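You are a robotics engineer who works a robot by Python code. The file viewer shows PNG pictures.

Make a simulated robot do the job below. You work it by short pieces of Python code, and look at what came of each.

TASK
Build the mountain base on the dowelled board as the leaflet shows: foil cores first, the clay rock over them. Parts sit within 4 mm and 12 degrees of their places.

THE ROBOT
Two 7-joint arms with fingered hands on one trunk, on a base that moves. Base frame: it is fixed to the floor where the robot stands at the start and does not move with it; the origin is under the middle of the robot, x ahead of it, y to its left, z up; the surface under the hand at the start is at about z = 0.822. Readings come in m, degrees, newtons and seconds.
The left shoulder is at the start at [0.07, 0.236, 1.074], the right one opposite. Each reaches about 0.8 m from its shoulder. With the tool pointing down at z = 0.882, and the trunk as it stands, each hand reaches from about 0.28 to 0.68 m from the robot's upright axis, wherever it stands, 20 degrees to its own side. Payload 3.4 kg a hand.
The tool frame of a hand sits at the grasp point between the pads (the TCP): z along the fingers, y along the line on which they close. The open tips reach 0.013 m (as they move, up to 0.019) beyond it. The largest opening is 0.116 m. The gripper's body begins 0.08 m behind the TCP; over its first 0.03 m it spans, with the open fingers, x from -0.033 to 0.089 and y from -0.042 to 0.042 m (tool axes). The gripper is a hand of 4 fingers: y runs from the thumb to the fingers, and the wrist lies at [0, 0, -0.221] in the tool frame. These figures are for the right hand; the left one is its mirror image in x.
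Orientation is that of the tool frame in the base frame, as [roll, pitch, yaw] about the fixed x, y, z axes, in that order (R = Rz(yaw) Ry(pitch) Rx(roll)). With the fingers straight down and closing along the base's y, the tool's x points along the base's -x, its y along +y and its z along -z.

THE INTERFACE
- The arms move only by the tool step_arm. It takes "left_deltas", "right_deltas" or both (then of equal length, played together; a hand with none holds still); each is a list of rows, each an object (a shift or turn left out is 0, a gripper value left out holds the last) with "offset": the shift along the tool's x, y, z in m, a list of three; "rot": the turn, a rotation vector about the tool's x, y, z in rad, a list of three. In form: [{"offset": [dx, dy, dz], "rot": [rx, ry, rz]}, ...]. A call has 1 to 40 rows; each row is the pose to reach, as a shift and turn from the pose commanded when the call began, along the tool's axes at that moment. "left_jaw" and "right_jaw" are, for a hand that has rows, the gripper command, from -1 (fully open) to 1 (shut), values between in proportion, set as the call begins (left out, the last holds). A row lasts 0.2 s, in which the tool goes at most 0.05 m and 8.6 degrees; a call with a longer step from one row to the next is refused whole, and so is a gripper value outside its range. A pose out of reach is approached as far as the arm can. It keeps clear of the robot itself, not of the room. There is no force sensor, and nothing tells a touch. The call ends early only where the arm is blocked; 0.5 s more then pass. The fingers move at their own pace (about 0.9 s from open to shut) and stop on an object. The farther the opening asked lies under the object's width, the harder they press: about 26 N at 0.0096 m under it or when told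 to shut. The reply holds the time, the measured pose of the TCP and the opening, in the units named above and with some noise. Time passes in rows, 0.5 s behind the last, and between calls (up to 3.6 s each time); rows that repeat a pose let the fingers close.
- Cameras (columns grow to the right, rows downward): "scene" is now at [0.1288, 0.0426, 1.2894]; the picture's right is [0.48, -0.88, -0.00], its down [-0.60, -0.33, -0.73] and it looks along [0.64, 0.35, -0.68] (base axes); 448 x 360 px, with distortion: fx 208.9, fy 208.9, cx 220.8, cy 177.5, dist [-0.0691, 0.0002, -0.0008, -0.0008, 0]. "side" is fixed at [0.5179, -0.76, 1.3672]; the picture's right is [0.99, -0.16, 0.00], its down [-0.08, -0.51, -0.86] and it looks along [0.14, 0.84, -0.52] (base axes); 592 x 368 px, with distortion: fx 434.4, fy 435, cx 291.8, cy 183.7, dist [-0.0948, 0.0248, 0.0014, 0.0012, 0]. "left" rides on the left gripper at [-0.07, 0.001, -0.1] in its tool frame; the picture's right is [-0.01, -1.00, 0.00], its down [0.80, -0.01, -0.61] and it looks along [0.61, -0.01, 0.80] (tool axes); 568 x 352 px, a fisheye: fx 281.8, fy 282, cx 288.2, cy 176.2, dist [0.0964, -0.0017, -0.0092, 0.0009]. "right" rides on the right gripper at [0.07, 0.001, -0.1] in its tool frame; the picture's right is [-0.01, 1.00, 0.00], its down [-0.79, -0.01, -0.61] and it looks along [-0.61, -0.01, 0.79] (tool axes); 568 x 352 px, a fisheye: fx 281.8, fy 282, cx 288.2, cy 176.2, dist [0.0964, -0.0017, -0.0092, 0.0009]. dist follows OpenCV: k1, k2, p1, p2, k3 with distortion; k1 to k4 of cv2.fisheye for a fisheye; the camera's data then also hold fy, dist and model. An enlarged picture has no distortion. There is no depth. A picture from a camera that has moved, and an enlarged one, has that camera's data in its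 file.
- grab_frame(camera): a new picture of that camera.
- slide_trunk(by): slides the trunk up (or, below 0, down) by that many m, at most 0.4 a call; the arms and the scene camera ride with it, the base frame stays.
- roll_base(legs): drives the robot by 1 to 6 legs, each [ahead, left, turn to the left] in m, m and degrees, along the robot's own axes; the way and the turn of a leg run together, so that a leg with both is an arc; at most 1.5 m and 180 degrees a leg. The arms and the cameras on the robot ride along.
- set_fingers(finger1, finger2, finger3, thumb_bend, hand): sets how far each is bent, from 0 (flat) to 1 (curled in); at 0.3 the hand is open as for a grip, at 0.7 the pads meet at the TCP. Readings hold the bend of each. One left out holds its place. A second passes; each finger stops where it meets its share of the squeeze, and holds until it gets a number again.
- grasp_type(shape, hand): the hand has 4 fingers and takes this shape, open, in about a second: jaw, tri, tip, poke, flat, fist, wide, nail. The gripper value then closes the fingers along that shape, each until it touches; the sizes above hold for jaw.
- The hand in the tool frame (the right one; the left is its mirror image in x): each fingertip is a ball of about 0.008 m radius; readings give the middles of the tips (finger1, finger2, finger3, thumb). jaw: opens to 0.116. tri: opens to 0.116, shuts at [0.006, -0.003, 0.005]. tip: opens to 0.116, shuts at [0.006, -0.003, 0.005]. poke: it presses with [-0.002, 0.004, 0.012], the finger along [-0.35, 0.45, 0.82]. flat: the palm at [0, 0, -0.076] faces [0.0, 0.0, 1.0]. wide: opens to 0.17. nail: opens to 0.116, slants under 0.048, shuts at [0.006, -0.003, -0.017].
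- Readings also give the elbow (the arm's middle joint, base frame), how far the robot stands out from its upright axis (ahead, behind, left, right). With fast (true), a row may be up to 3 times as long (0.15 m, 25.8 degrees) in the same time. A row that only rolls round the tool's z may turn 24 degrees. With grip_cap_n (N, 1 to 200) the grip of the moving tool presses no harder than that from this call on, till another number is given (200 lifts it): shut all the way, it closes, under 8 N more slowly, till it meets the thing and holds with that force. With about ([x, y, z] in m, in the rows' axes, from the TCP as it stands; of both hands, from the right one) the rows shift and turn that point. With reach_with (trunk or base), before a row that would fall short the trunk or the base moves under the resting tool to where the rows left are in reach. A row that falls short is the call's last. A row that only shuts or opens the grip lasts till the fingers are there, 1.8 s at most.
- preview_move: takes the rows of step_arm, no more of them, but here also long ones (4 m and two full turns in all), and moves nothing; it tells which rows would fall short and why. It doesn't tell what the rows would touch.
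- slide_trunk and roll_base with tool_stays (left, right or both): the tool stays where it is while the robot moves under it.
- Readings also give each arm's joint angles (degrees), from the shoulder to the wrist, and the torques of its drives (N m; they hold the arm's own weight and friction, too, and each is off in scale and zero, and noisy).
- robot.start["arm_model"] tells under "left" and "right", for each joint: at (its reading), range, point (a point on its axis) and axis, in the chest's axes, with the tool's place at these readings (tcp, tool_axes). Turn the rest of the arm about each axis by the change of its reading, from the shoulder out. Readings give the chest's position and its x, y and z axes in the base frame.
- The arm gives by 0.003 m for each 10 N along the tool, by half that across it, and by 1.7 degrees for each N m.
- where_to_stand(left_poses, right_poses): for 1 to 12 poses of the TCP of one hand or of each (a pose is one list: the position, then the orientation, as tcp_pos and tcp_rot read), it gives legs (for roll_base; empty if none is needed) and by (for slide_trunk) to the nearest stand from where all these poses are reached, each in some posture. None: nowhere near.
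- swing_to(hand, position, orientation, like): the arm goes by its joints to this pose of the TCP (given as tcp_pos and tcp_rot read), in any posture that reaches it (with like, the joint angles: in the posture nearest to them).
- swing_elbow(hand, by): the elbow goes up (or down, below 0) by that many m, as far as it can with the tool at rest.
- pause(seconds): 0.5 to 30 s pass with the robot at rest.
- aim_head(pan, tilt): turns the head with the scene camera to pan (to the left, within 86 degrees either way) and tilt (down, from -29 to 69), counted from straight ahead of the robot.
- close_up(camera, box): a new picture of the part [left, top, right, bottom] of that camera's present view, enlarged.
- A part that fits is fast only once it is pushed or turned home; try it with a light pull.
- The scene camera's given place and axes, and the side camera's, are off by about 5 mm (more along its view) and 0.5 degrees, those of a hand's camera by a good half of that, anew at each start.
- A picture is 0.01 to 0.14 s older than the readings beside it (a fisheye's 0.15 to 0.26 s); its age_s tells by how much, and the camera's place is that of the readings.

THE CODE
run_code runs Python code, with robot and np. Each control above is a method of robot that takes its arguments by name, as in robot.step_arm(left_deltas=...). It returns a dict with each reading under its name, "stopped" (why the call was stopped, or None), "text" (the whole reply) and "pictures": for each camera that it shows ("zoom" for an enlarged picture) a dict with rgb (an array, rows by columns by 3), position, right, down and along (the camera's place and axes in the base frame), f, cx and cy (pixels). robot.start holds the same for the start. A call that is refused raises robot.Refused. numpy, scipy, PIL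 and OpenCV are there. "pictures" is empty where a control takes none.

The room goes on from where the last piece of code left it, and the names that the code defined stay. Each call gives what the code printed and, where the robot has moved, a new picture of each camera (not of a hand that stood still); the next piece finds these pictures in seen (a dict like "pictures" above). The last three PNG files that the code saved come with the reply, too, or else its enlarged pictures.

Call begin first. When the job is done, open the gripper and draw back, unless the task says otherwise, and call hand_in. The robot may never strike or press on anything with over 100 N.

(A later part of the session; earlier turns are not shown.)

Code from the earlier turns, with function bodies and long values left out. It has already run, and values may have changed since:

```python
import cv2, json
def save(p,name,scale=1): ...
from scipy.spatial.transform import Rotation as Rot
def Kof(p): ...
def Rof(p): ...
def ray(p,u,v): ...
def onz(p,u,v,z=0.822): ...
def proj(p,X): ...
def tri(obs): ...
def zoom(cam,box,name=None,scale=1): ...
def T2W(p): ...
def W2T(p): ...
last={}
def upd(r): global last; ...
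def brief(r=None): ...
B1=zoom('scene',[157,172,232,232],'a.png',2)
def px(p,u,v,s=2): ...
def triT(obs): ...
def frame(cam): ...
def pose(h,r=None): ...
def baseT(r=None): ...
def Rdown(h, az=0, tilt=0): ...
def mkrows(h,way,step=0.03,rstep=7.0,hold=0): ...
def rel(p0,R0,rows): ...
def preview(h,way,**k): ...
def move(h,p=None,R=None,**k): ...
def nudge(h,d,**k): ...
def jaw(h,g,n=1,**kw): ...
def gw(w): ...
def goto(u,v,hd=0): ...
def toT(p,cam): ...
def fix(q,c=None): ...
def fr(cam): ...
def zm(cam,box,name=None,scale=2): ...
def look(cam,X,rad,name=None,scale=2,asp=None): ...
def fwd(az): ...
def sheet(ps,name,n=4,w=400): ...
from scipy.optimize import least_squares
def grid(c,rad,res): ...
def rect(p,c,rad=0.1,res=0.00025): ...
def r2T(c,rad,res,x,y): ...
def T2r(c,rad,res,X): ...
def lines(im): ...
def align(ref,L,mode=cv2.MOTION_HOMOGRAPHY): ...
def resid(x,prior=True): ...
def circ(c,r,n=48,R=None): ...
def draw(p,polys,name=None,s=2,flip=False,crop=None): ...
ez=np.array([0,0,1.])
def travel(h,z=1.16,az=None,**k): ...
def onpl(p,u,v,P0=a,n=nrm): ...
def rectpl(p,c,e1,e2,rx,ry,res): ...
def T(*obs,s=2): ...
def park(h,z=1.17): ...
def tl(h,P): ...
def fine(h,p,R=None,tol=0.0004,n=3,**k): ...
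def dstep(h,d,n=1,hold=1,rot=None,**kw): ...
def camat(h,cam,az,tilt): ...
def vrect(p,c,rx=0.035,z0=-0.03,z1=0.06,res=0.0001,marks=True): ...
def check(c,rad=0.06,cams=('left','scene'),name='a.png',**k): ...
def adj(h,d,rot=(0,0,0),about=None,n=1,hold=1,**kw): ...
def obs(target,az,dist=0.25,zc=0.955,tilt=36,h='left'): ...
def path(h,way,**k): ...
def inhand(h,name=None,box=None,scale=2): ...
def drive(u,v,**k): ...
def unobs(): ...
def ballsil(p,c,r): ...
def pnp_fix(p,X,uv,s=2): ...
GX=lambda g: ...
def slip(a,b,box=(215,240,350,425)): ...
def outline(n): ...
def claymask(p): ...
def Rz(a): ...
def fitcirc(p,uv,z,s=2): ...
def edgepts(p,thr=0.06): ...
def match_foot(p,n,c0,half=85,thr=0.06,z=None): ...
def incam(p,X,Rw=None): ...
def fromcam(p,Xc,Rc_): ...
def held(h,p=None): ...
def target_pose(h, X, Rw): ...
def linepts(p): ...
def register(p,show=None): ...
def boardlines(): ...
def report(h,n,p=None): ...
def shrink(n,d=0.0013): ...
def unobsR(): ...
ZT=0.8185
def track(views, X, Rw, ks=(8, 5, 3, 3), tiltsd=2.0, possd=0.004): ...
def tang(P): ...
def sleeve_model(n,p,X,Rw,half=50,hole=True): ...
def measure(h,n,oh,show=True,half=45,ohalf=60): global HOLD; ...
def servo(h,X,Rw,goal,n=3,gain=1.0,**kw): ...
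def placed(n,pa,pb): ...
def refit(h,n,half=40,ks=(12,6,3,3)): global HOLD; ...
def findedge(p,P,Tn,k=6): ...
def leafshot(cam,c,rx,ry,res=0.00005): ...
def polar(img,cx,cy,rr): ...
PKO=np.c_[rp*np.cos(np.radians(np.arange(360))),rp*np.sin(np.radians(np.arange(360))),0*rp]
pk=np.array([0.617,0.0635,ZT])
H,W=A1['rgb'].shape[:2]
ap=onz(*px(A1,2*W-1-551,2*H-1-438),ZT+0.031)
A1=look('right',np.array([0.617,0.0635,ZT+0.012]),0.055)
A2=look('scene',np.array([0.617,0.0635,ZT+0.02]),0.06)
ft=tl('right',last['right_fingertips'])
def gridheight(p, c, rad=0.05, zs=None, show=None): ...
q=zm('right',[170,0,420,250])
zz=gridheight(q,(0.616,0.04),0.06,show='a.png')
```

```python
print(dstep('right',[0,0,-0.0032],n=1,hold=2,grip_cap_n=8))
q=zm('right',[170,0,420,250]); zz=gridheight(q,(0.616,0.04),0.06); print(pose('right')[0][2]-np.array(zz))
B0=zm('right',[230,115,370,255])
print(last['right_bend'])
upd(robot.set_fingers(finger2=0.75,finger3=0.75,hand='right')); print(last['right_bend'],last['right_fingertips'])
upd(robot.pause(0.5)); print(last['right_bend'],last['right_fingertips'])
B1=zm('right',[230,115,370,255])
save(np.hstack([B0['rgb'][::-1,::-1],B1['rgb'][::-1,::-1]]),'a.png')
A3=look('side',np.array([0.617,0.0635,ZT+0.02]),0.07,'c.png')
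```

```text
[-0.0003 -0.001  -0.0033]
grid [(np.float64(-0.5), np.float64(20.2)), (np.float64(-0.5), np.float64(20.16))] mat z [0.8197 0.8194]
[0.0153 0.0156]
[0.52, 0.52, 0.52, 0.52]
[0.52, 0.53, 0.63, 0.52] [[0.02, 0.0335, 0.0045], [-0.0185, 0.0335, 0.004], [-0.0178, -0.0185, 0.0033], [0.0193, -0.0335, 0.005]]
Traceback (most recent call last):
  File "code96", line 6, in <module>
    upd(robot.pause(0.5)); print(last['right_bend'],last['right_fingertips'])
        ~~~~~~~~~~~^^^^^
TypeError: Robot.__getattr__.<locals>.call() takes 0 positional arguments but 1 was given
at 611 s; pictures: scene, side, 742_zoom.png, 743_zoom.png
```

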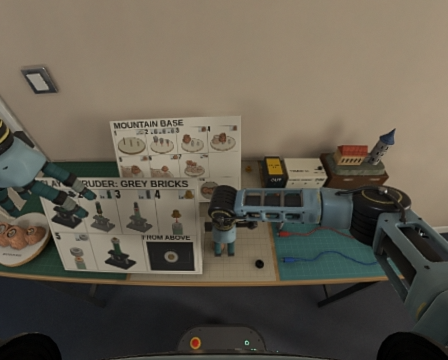

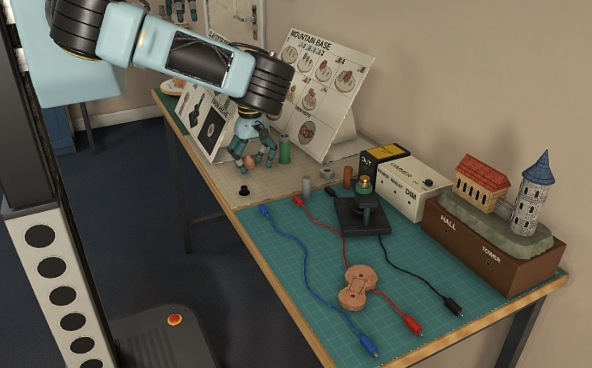

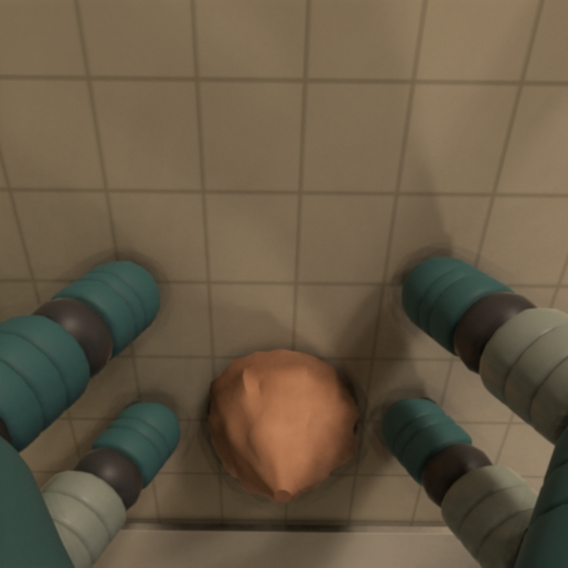

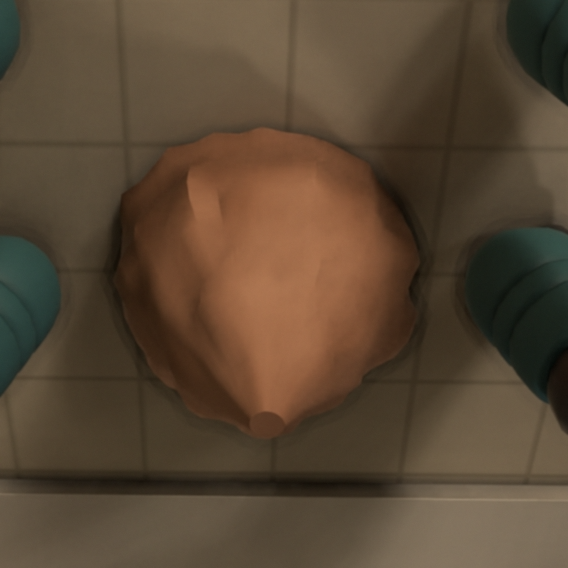

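```python
upd(robot.pause(seconds=0.5)); print(last['right_bend'],last['right_fingertips'])
B1=zm('right',[230,115,370,255])
save(np.hstack([B0['rgb'][::-1,::-1],B1['rgb'][::-1,::-1]]),'a.png')
A3=look('side',np.array([0.617,0.0635,ZT+0.02]),0.07,'c.png')
```

```text
[0.52, 0.52, 0.64, 0.52] [[0.02, 0.0335, 0.0045], [-0.0188, 0.0344, 0.0053], [-0.0188, -0.0168, 0.0045], [0.0193, -0.0335, 0.005]]
at 611 s; pictures: scene, side, a.png, c.png
```

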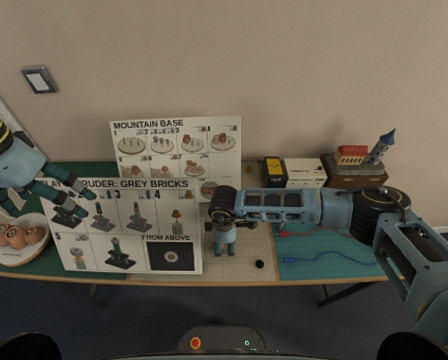

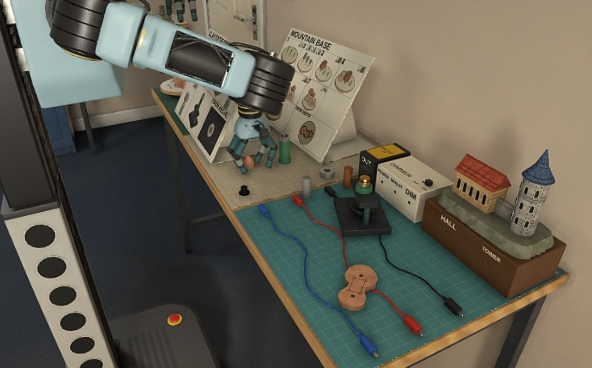

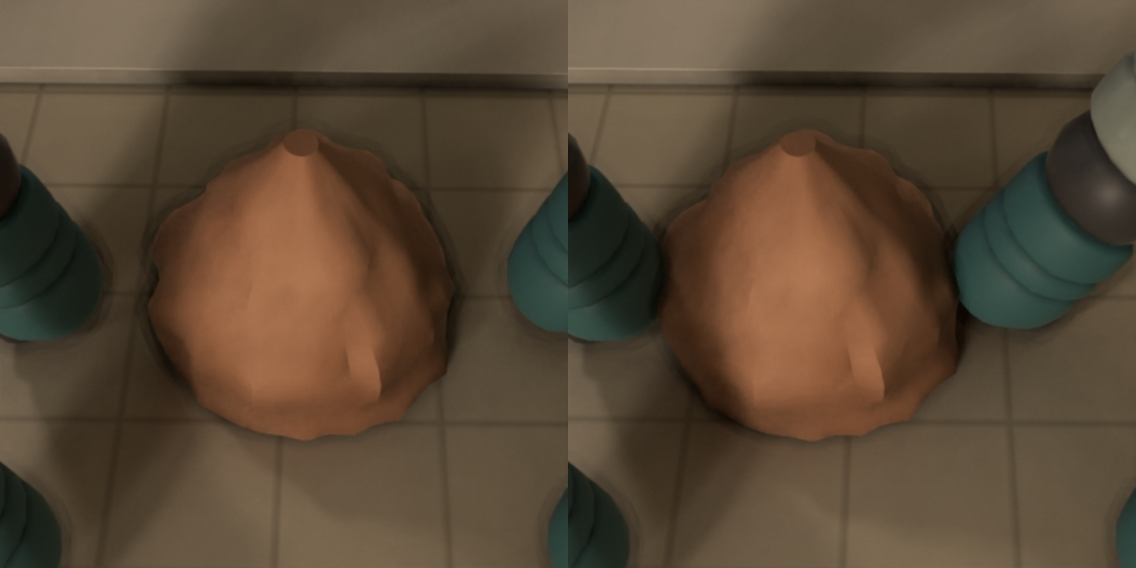

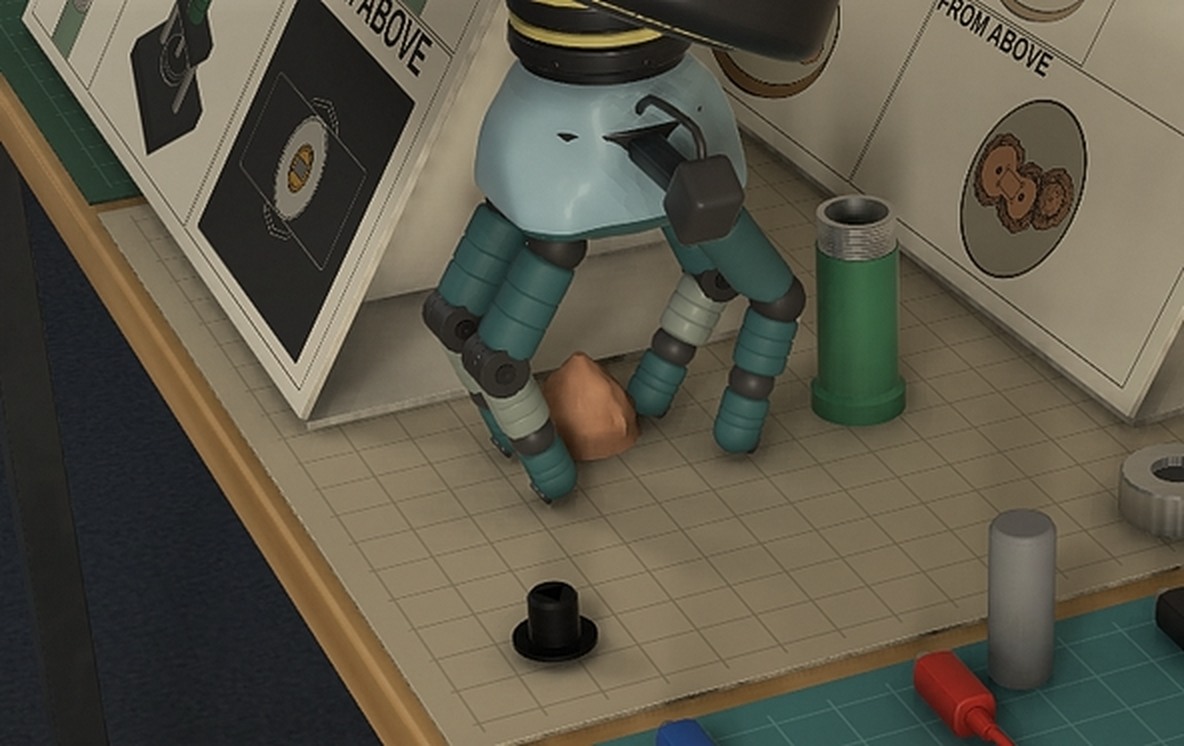

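```python
print(dstep('right',[0,0,0.006],n=3,hold=2)); print(last['right_bend'],last['right_fingertips'])
B2=zm('right',[230,115,370,255])
upd(robot.pause(seconds=1.5)); print(last['right_bend'],last['right_fingertips'])
B3=zm('right',[230,115,370,255])
save(np.hstack([B1['rgb'][::-1,::-1],B2['rgb'][::-1,::-1],B3['rgb'][::-1,::-1]]),'a.png')
A3=look('side',np.array([0.617,0.0635,ZT+0.02]),0.07,'c.png')
```

```text
[-0.0001  0.0009  0.0049]
[0.52, 0.52, 0.64, 0.52] [[0.02, 0.0335, 0.0045], [-0.0188, 0.0344, 0.0053], [-0.0188, -0.0168, 0.0045], [0.0193, -0.0335, 0.005]]
[0.52, 0.52, 0.64, 0.52] [[0.02, 0.0335, 0.0045], [-0.0188, 0.0344, 0.0053], [-0.0188, -0.0168, 0.0045], [0.0193, -0.0335, 0.005]]
at 614 s; pictures: scene, right, side, a.png, c.png
```

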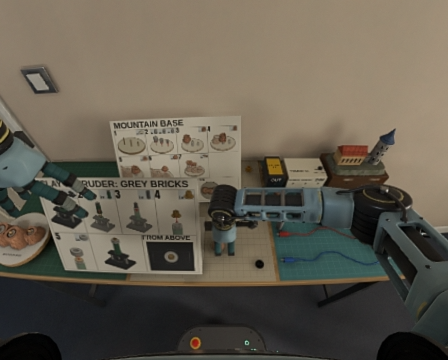

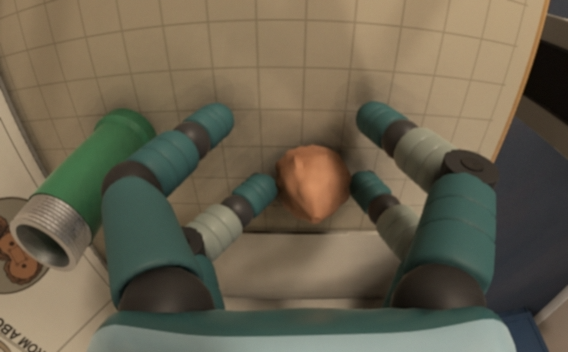

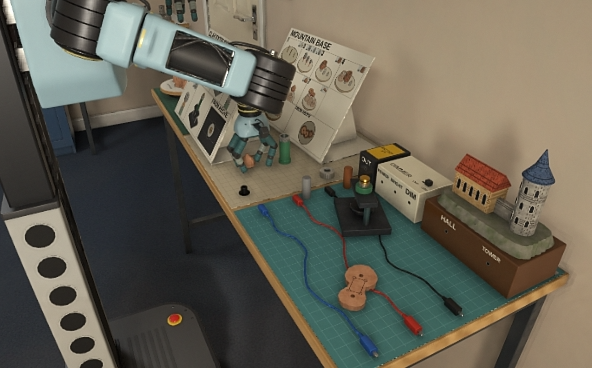

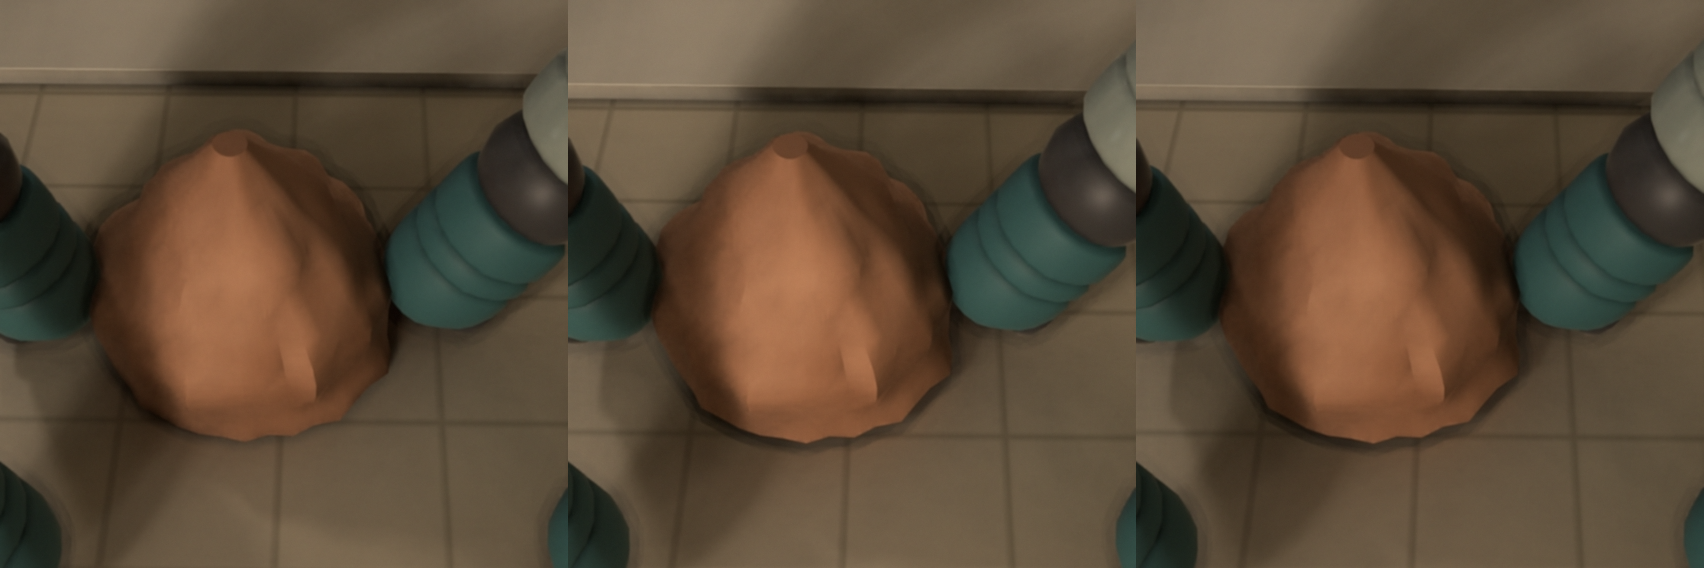

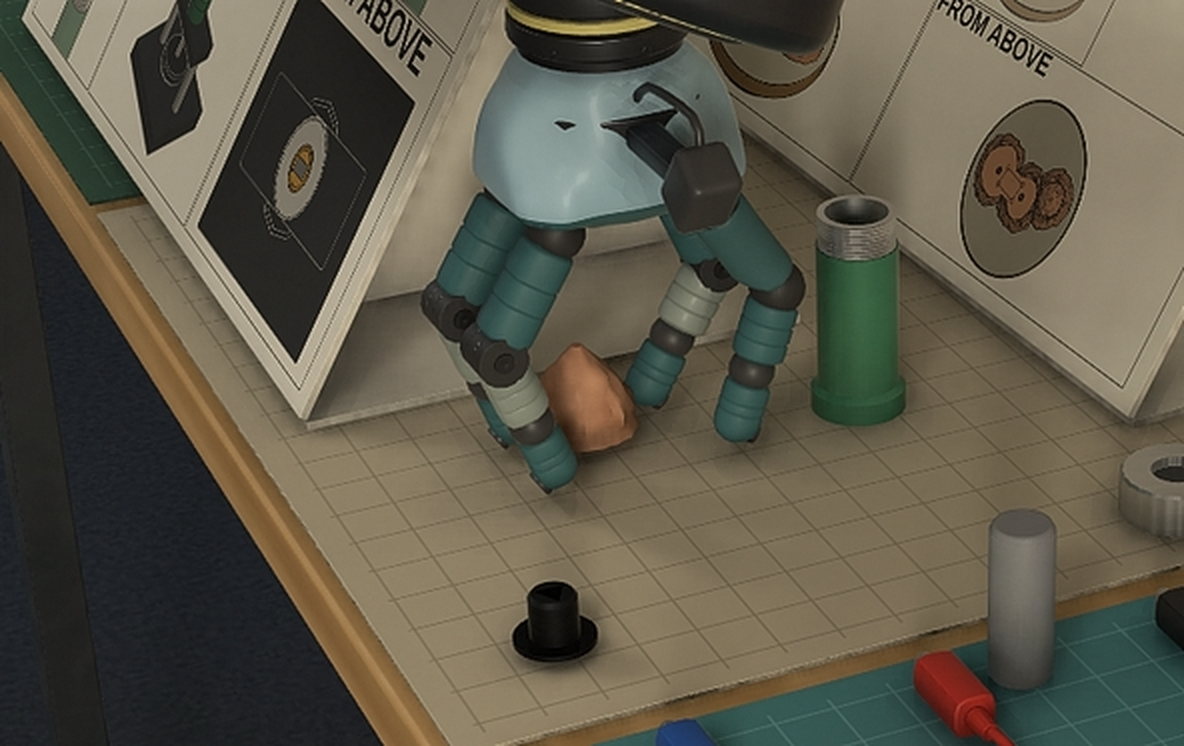

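```python
p,R=pose('right'); off=np.array([-0.019,0.009,0.0])
c0=p+R@off; print(c0)
c1=np.array([0.63,-0.015,0.848])
way=[(p+[0,0,0.008],R),(c1-Rdown('right',91)@off,Rdown('right',91))]
for az in (70,50,30,15,2):
    Rr=Rdown('right',az); way.append((c1-Rr@off,Rr))
t=preview('right',way); print(t)
if 'every row' in t:
    path('right',way,step=0.012); brief()
    B4=zm('right',[230,115,370,255])
    save(np.hstack([B3['rgb'][::-1,::-1],B4['rgb'][::-1,::-1]]),'a.png')
    A3=look('side',c1,0.09,'c.png')
```

```text
[0.6058 0.0651 0.8396]
every row is in reach
right fingertips at the last pose, as now bent (base frame): [[0.561, 0.187, 0.844], [0.597, 0.2, 0.844], [0.614, 0.152, 0.844], [0.584, 0.123, 0.844]]
t 618.9 stopped None base [0.1892, 0.1214, 17.6] baseT [0.2172 0.0581] chest z 1.2585
  left T [0.5468 0.3595 1.1669] rpyT [179.9   0.    0.1] w 0.1159 q [96.5, 83.2, -68.4, 130.6, 109.7, -110.4, -38.4]
  right T [ 0.6107 -0.0261  0.8483] rpyT [-180.    -0.3 -177.9] w 0.0529 q [57.9, 32.5, -87.7, 103.0, -119.7, 81.8, 159.8]
at 619 s; pictures: scene, right, side, a.png, c.png
```

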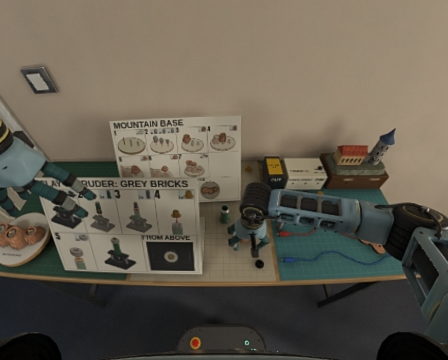

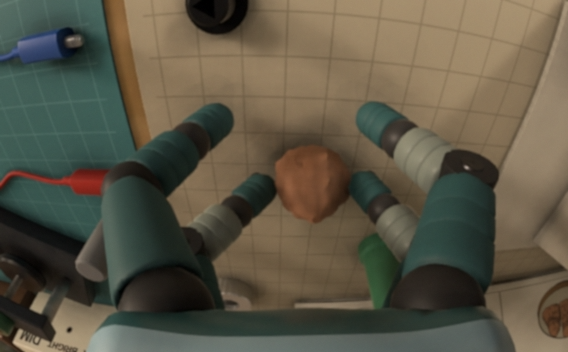

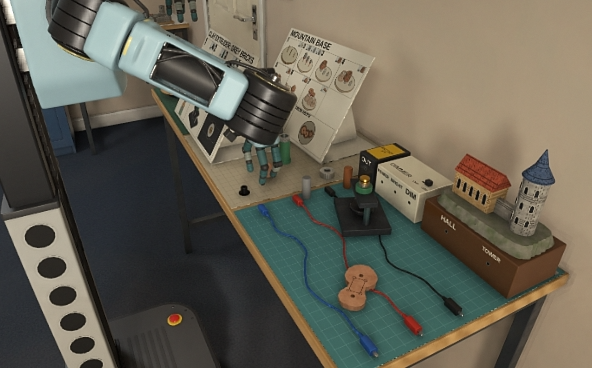

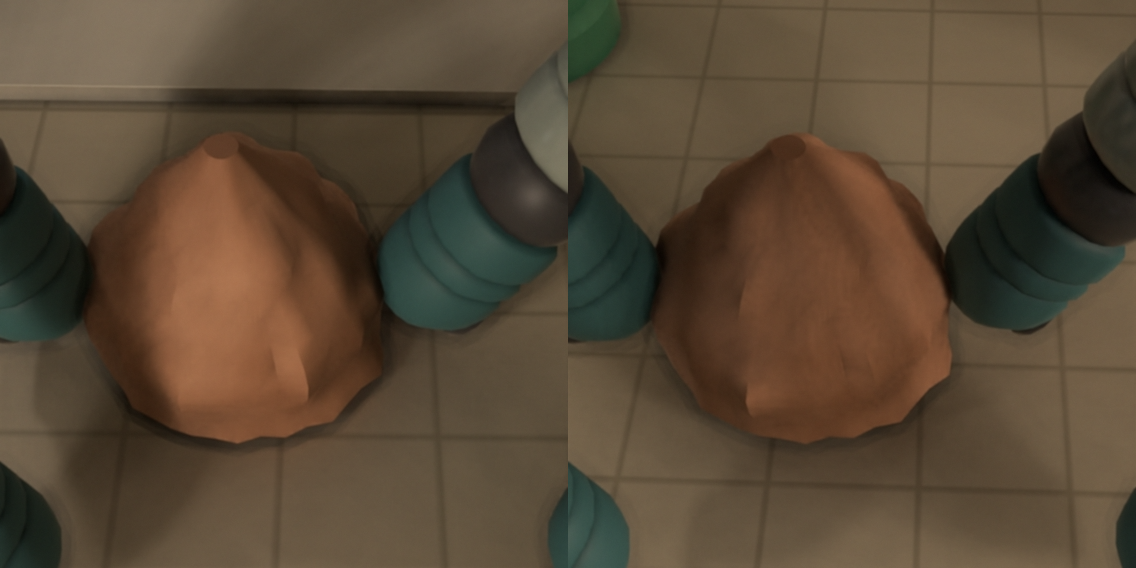

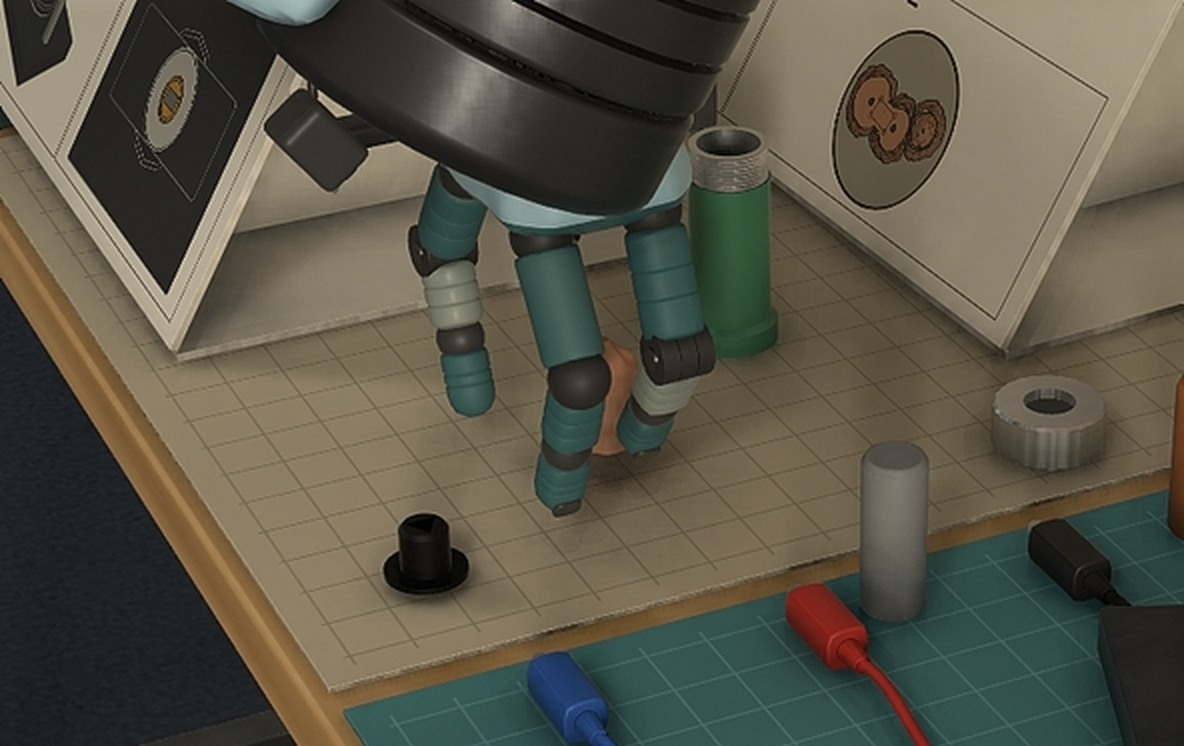

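```python
def tcpheight(h,show=None):
    q=zm(h,[170,0,420,250]); p,R=pose(h); f=R[:,0]*(-1 if h=='right' else 1)
    zz=gridheight(q,(p-0.01*f)[:2],0.06,show=show); return p[2]-np.mean(zz)
g=tcpheight('right','b.png'); print(g)
assert 0.025<g<0.034
print(dstep('right',[0,0,-(g-0.0168)],n=4,hold=2)); g=tcpheight('right'); print(g)
B5=zm('right',[230,115,370,255])
save(np.hstack([B4['rgb'][::-1,::-1],B5['rgb'][::-1,::-1]]),'a.png')
```

```text
grid [(np.float64(-1.0), np.float64(19.88)), (np.float64(-1.0), np.float64(19.96))] mat z [0.8177 0.8182]
0.030321360919225993
[ 0.0023  0.0014 -0.0136]
grid [(np.float64(-0.5), np.float64(19.96)), (np.float64(-0.25), np.float64(20.08))] mat z [0.8183 0.819 ]
0.01608378977857894
at 620 s; pictures: scene, right, side, b.png, a.png
```

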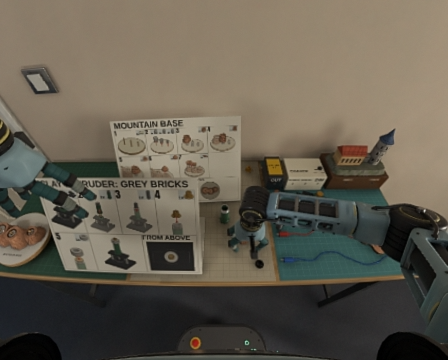

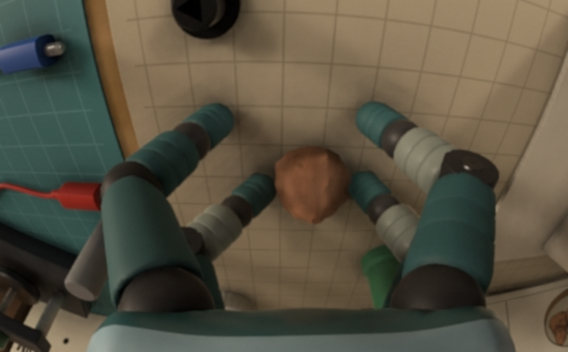

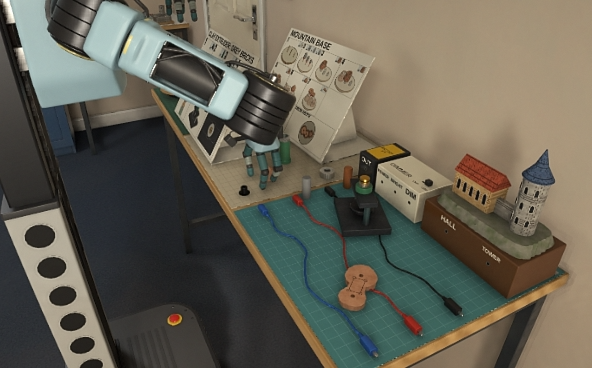

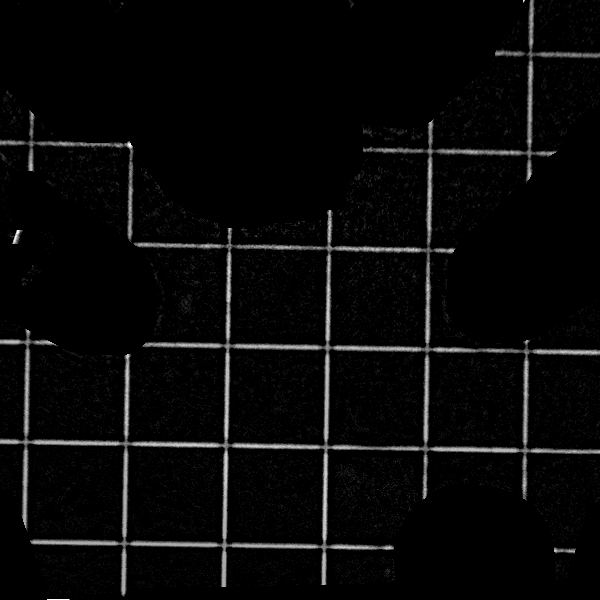

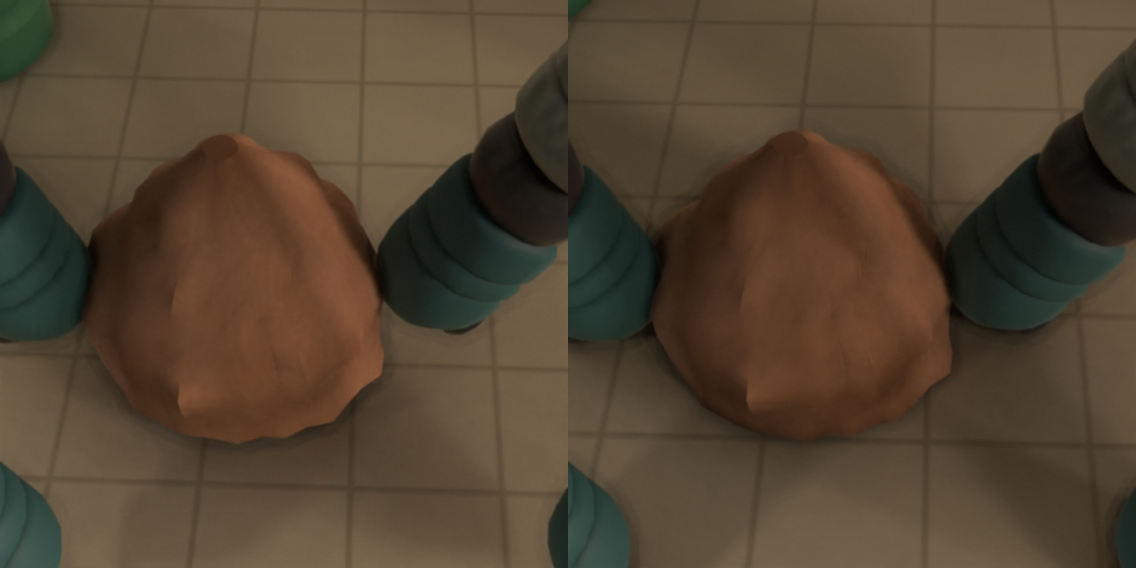

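```python
upd(robot.set_fingers(finger2=0.46,finger3=0.55,hand='right')); print(last['right_bend'],last['right_fingertips'])
B6=zm('right',[230,115,370,255])
dstep('right',[0,0,0.006],n=2); 
print(dstep('right',[0,0,0.05],n=4,hold=2))
jaw('right',gw(0.056),n=3); print(last['right_bend'],last['right_fingertips'])
P1=look('right',np.array([0.631,-0.014,ZT+0.015]),0.05)
save(np.hstack([B5['rgb'][::-1,::-1],B6['rgb'][::-1,::-1]]),'a.png')
draw(P1,[circ([0.631,-0.014,ZT],0.019),[[0.631,-0.014,ZT+0.031]]],'b.png',flip=True); brief()
```

```text
[0.52, 0.46, 0.56, 0.52] [[0.02, 0.0335, 0.0045], [-0.0196, 0.0411, 0.0048], [-0.0182, -0.0272, 0.0035], [0.0193, -0.0335, 0.005]]
[-0.0009  0.0003  0.051 ]
[0.51, 0.51, 0.51, 0.51] [[0.0192, 0.0347, 0.0048], [-0.0187, 0.0361, 0.0048], [-0.0191, -0.0358, 0.0041], [0.0191, -0.0363, 0.0052]]
t 624.5 stopped None base [0.1892, 0.1214, 17.6] baseT [0.2172 0.0581] chest z 1.2602
  left T [0.5467 0.3594 1.167 ] rpyT [179.9   0.    0.1] w 0.1159 q [96.4, 83.3, -68.5, 130.8, 109.5, -110.1, -38.4]
  right T [ 0.6111 -0.0259  0.8912] rpyT [-180.    -0.3 -177.8] w 0.0555 q [61.6, 33.8, -85.5, 107.6, -115.7, 86.2, 161.3]
at 625 s; pictures: scene, right, side, a.png, b.png
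```

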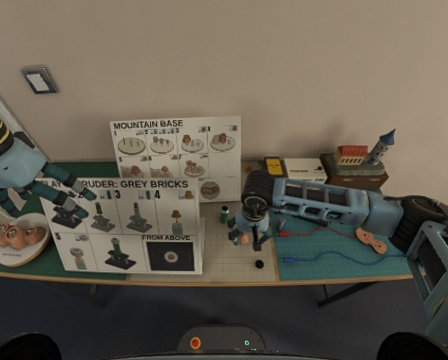

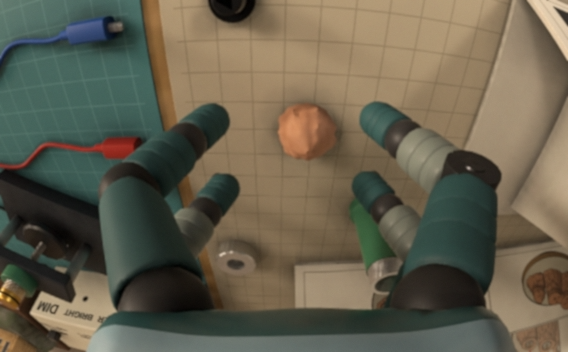

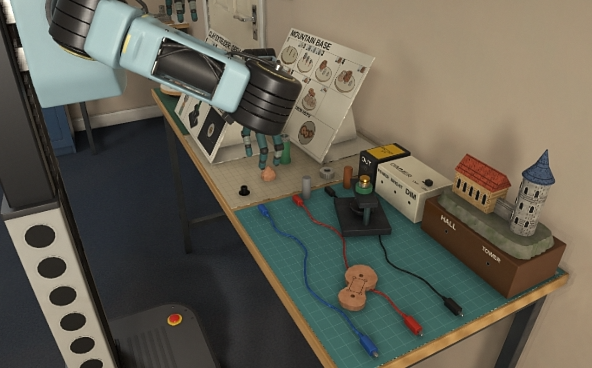

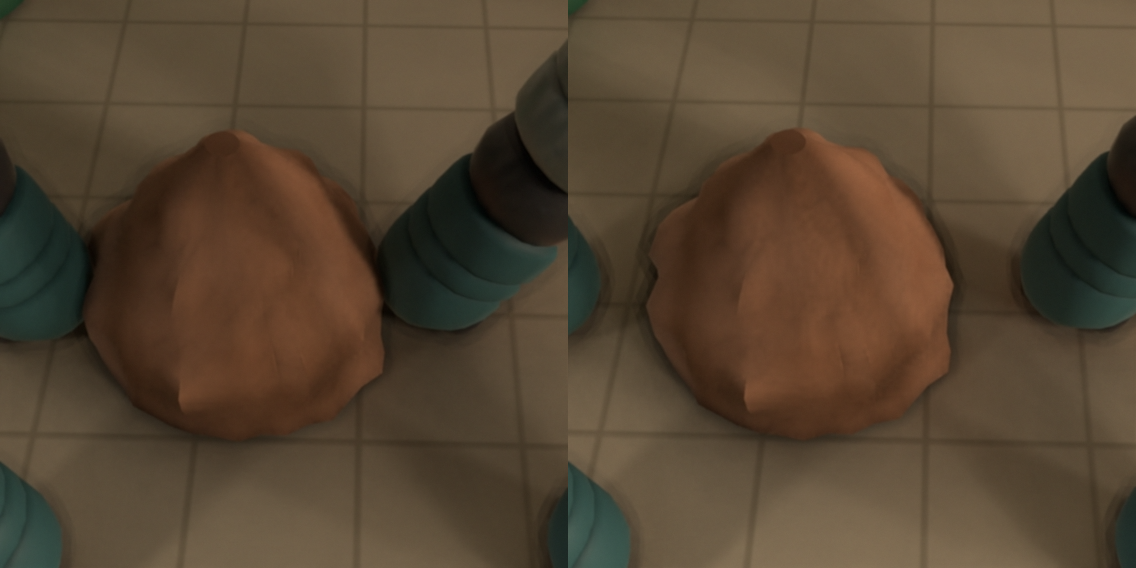

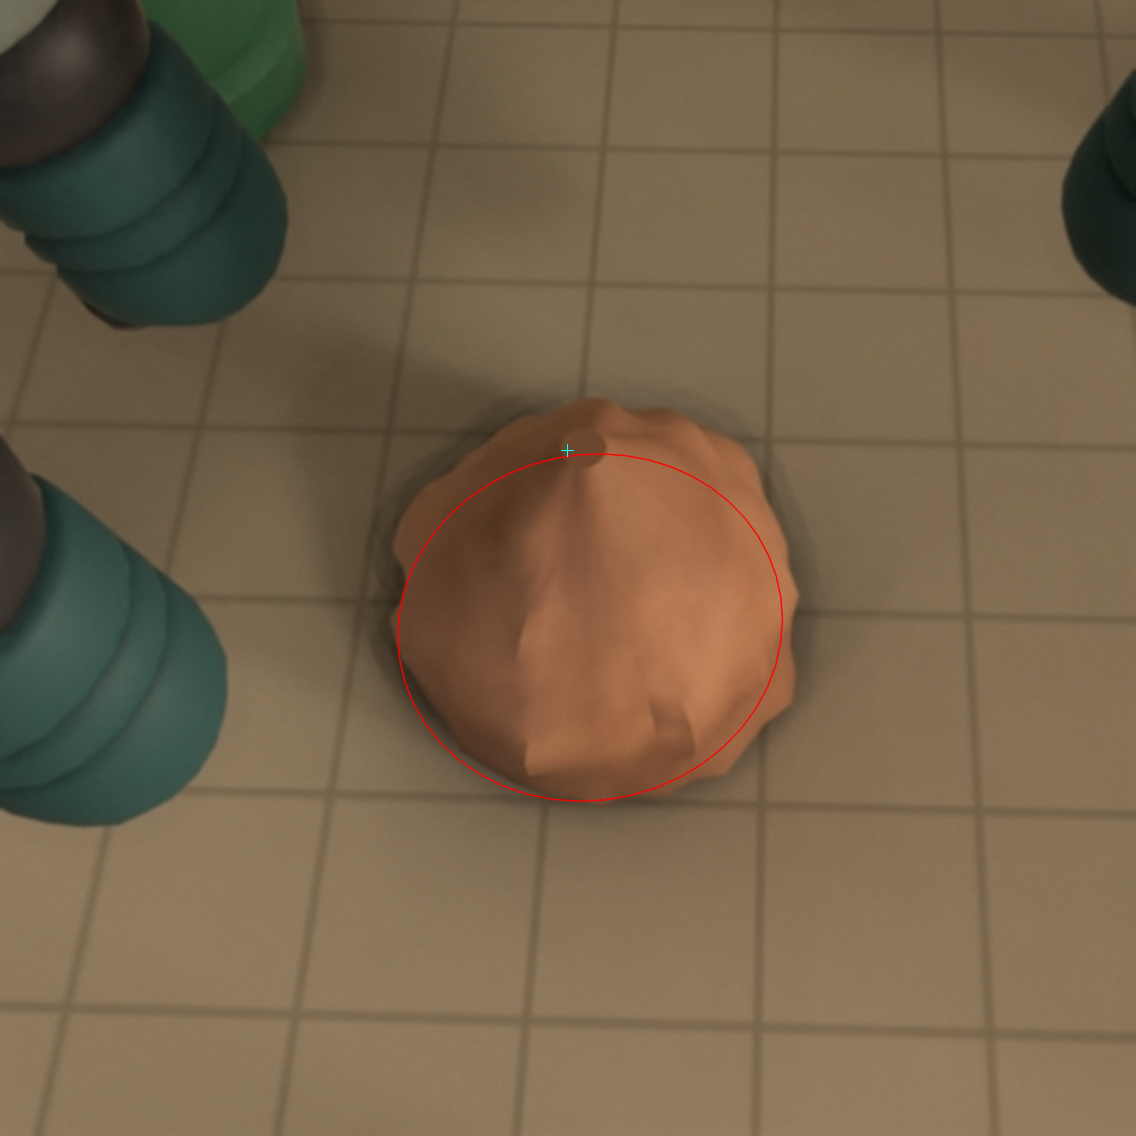

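```python
pk=np.array([0.6312,-0.0155,ZT]); print(PKO.shape,PKO[:3],PKO.mean(0))
def hp(az,z,c=None): 
    c=pk if c is None else c
    return np.r_[(c-0.019*fwd(az))[:2],z],Rdown('right',az)
path('right',[hp(30,0.89),hp(55,0.885)],step=0.02)
P2=look('right',pk+ez*0.015,0.04)
path('right',[hp(85,0.885),hp(109,0.88)],step=0.02)
P3=look('right',pk+ez*0.015,0.04)
draw(P2,[circ(pk,0.019),[pk+ez*0.031]],'a.png',flip=True)
draw(P3,[circ(pk,0.019),[pk+ez*0.031]],'b.png',flip=True); brief()
```

```text
(360, 3) [[0.0189 0.     0.    ]
 [0.0187 0.0003 0.    ]
 [0.0186 0.0006 0.    ]] [-0.      0.0002  0.    ]
t 629.0 stopped None base [0.1892, 0.1214, 17.6] baseT [0.2172 0.0581] chest z 1.2593
  left T [0.5468 0.3595 1.1669] rpyT [179.9   0.    0.1] w 0.1159 q [96.5, 83.3, -68.5, 130.7, 109.7, -110.3, -38.4]
  right T [ 0.6376 -0.0342  0.8805] rpyT [-179.9   -0.1  -71.5] w 0.0555 q [71.1, 32.9, -96.1, 101.9, -109.5, 77.7, 53.1]
at 629 s; pictures: scene, right, side, a.png, b.png
```

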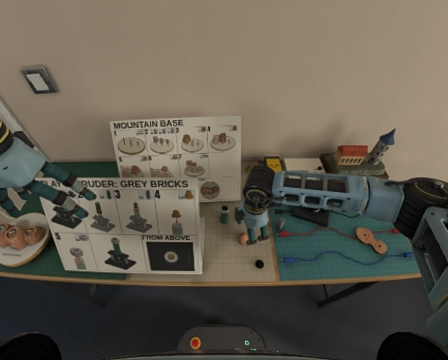

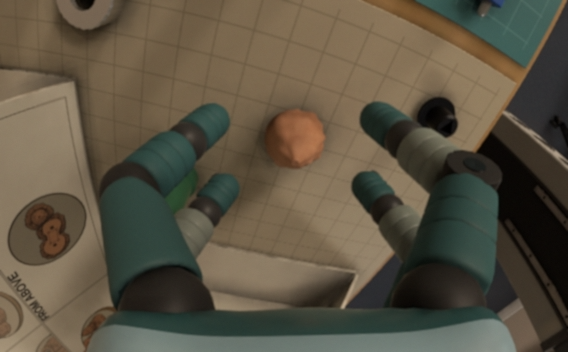

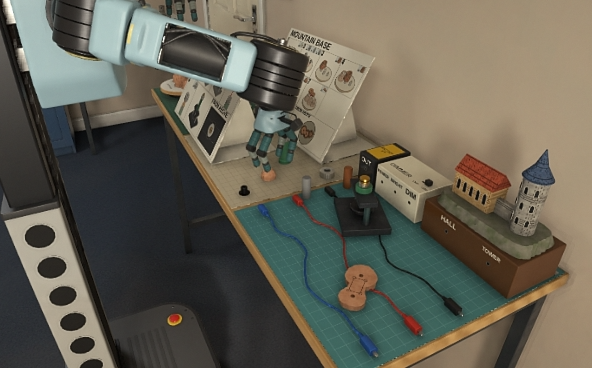

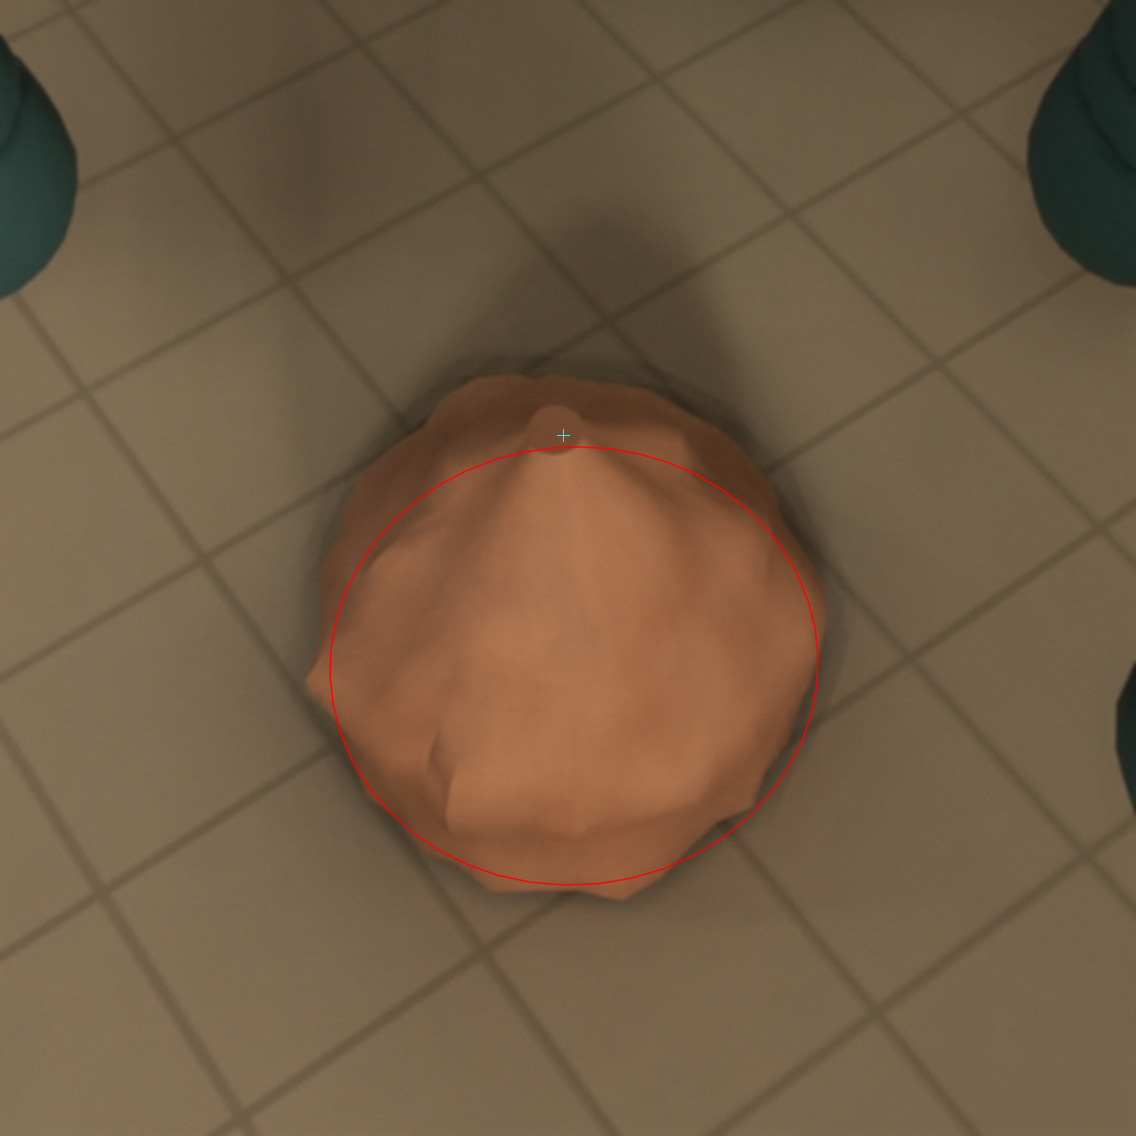

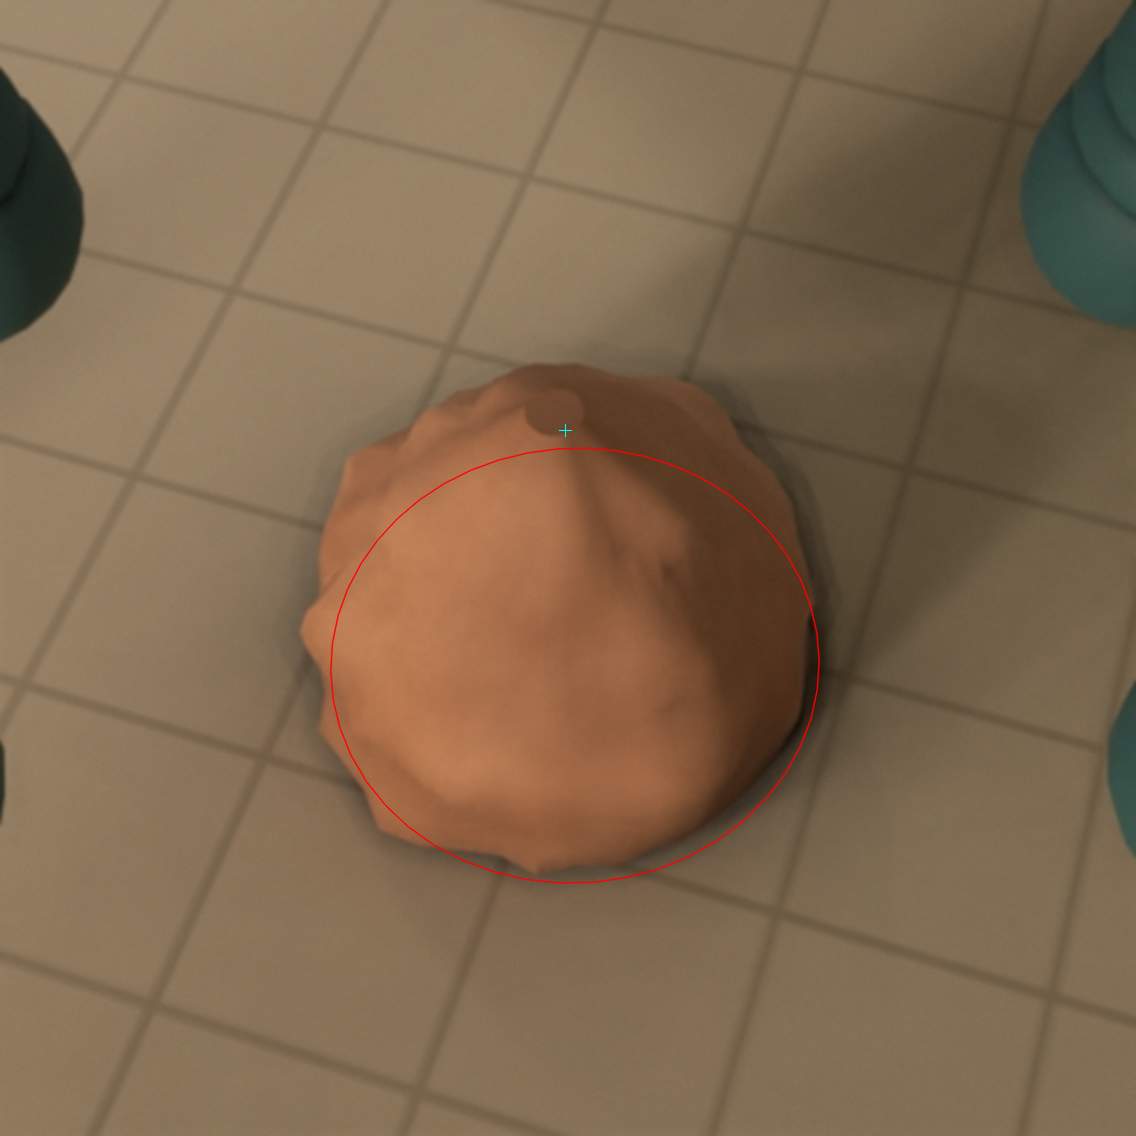

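```python
def gridpix(p):
    im=p['rgb'].astype(np.float32); g=im.mean(2); bg=cv2.medianBlur(g.astype(np.uint8),17).astype(np.float32)
    d=cv2.GaussianBlur(np.clip(bg-g,0,15)/np.maximum(bg,20),(0,0),0.8)
    r,gg,b=[cv2.GaussianBlur(im[...,i],(0,0),2) for i in range(3)]
    m=((r>gg)&(r<gg*1.3)&(gg>b*1.1)&(gg>40)).astype(np.uint8); m=cv2.erode(m,np.ones((31,31),np.uint8))
    y,x=np.nonzero((d>0.04)&(m>0)); return x,y,d[y,x]
def gridreg(p,ph=None):
    x,y,w=gridpix(p); k=np.random.RandomState(0).permutation(len(x))[:4000]; x,y,w=x[k],y[k],w[k]
    D=np.c_[(x-p['cx'])/p['f'],(y-p['cy'])/p['f'],np.ones(len(x))]@Rof(p).T
    def pts(z):
        d=D@Rot.from_rotvec(z[3:6]).as_matrix().T; o=p['position']+z[:3]; return o+d*((ZT-o[2])/d[:,2])[:,None]
    P=pts(np.zeros(6))
    own=np.array([np.angle((w*np.exp(2j*np.pi*P[:,i]/0.02)).sum())/(2*np.pi)*0.02 for i in (0,1)])
    if ph is None: ph=own
    z0=np.zeros(6); z0[:2]=(ph-own+0.01)%0.02-0.01
    def res(z):
        e=(pts(z)[:,:2]-ph+0.01)%0.02-0.01; e=np.where(np.abs(e[:,0])<np.abs(e[:,1]),e[:,0],e[:,1]); return np.r_[e/0.0003*np.sqrt(w/w.mean()),z[3:5]/np.radians(0.3)*10]
    s=least_squares(res,z0,x_scale=[.001]*3+[.01]*3,loss='cauchy'); z=s.x
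    q=dict(p); q['position']=p['position']+z[:3]; q['right'],q['down'],q['along']=(Rot.from_rotvec(z[3:]).as_matrix()@Rof(p)).T
    print('gridreg',len(x),'med',np.median(np.abs(s.fun)).round(2),(z[:3]*1000).round(2),np.degrees(z[3:]).round(2)); return q,ph
Q1,GPH=gridreg(P1); Q2,_=gridreg(P2,GPH); Q3,_=gridreg(P3,GPH); print(GPH)
fl=lambda p,u,v:(p,2*p['rgb'].shape[1]-1-u,2*p['rgb'].shape[0]-1-v)
APX=T(fl(Q1,584,447),fl(Q2,556,430),fl(Q3,554,412)); print(APX)
```

```text
gridreg 4000 med 0.86 [-0.38  0.51 -1.09] [-0.3  -0.22  0.38]
gridreg 4000 med 0.74 [-1.31  0.15 -0.68] [ 0.02 -0.46  0.09]
gridreg 4000 med 0.72 [-0.33 -0.45 -1.49] [ 0.42 -0.23  0.3 ]
[-0.0081  0.0089]
(array([ 0.6303, -0.0153,  0.8505]), array([0., 0., 0.]))
at 629 s; pictures: none, as the robot has not moved
```

```python
pk=np.r_[APX[0][:2],ZT]; HPK=0.032
PO=PKO@Rz(-89).T
ims=[draw(q,[pk+PO,pk+PO+ez*0.009,[pk+ez*HPK]],flip=True,s=1) for q in (Q1,Q2,Q3)]
save(np.hstack(ims),'a.png')
# width felt by two 8 mm balls, by closing direction
def reach(P,a,r=0.008):
    e=fwd(a); s=P@e; t=P@fwd(a+90); k=np.abs(t)<r
    return (s[k]+np.sqrt(r*r-t[k]**2)).max()-r
for az in range(84,136,4):
    a=az-90; print(az,round(reach(PO,a)*1000,2),round(reach(PO,a+180)*1000,2),round((reach(PO,a)+reach(PO,a+180))*1000,2))
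```

```text
84 19.7 19.29 38.99
88 19.53 19.01 38.54
92 19.31 18.94 38.25
96 19.15 18.81 37.96
100 19.46 18.66 38.12
104 19.54 18.52 38.05
108 19.54 18.61 38.15
112 19.51 19.23 38.73
116 19.41 19.61 39.02
120 19.41 19.69 39.1
124 19.49 19.48 38.97
128 19.56 19.25 38.81
132 19.66 19.16 38.82
at 629 s; pictures: a.png
```

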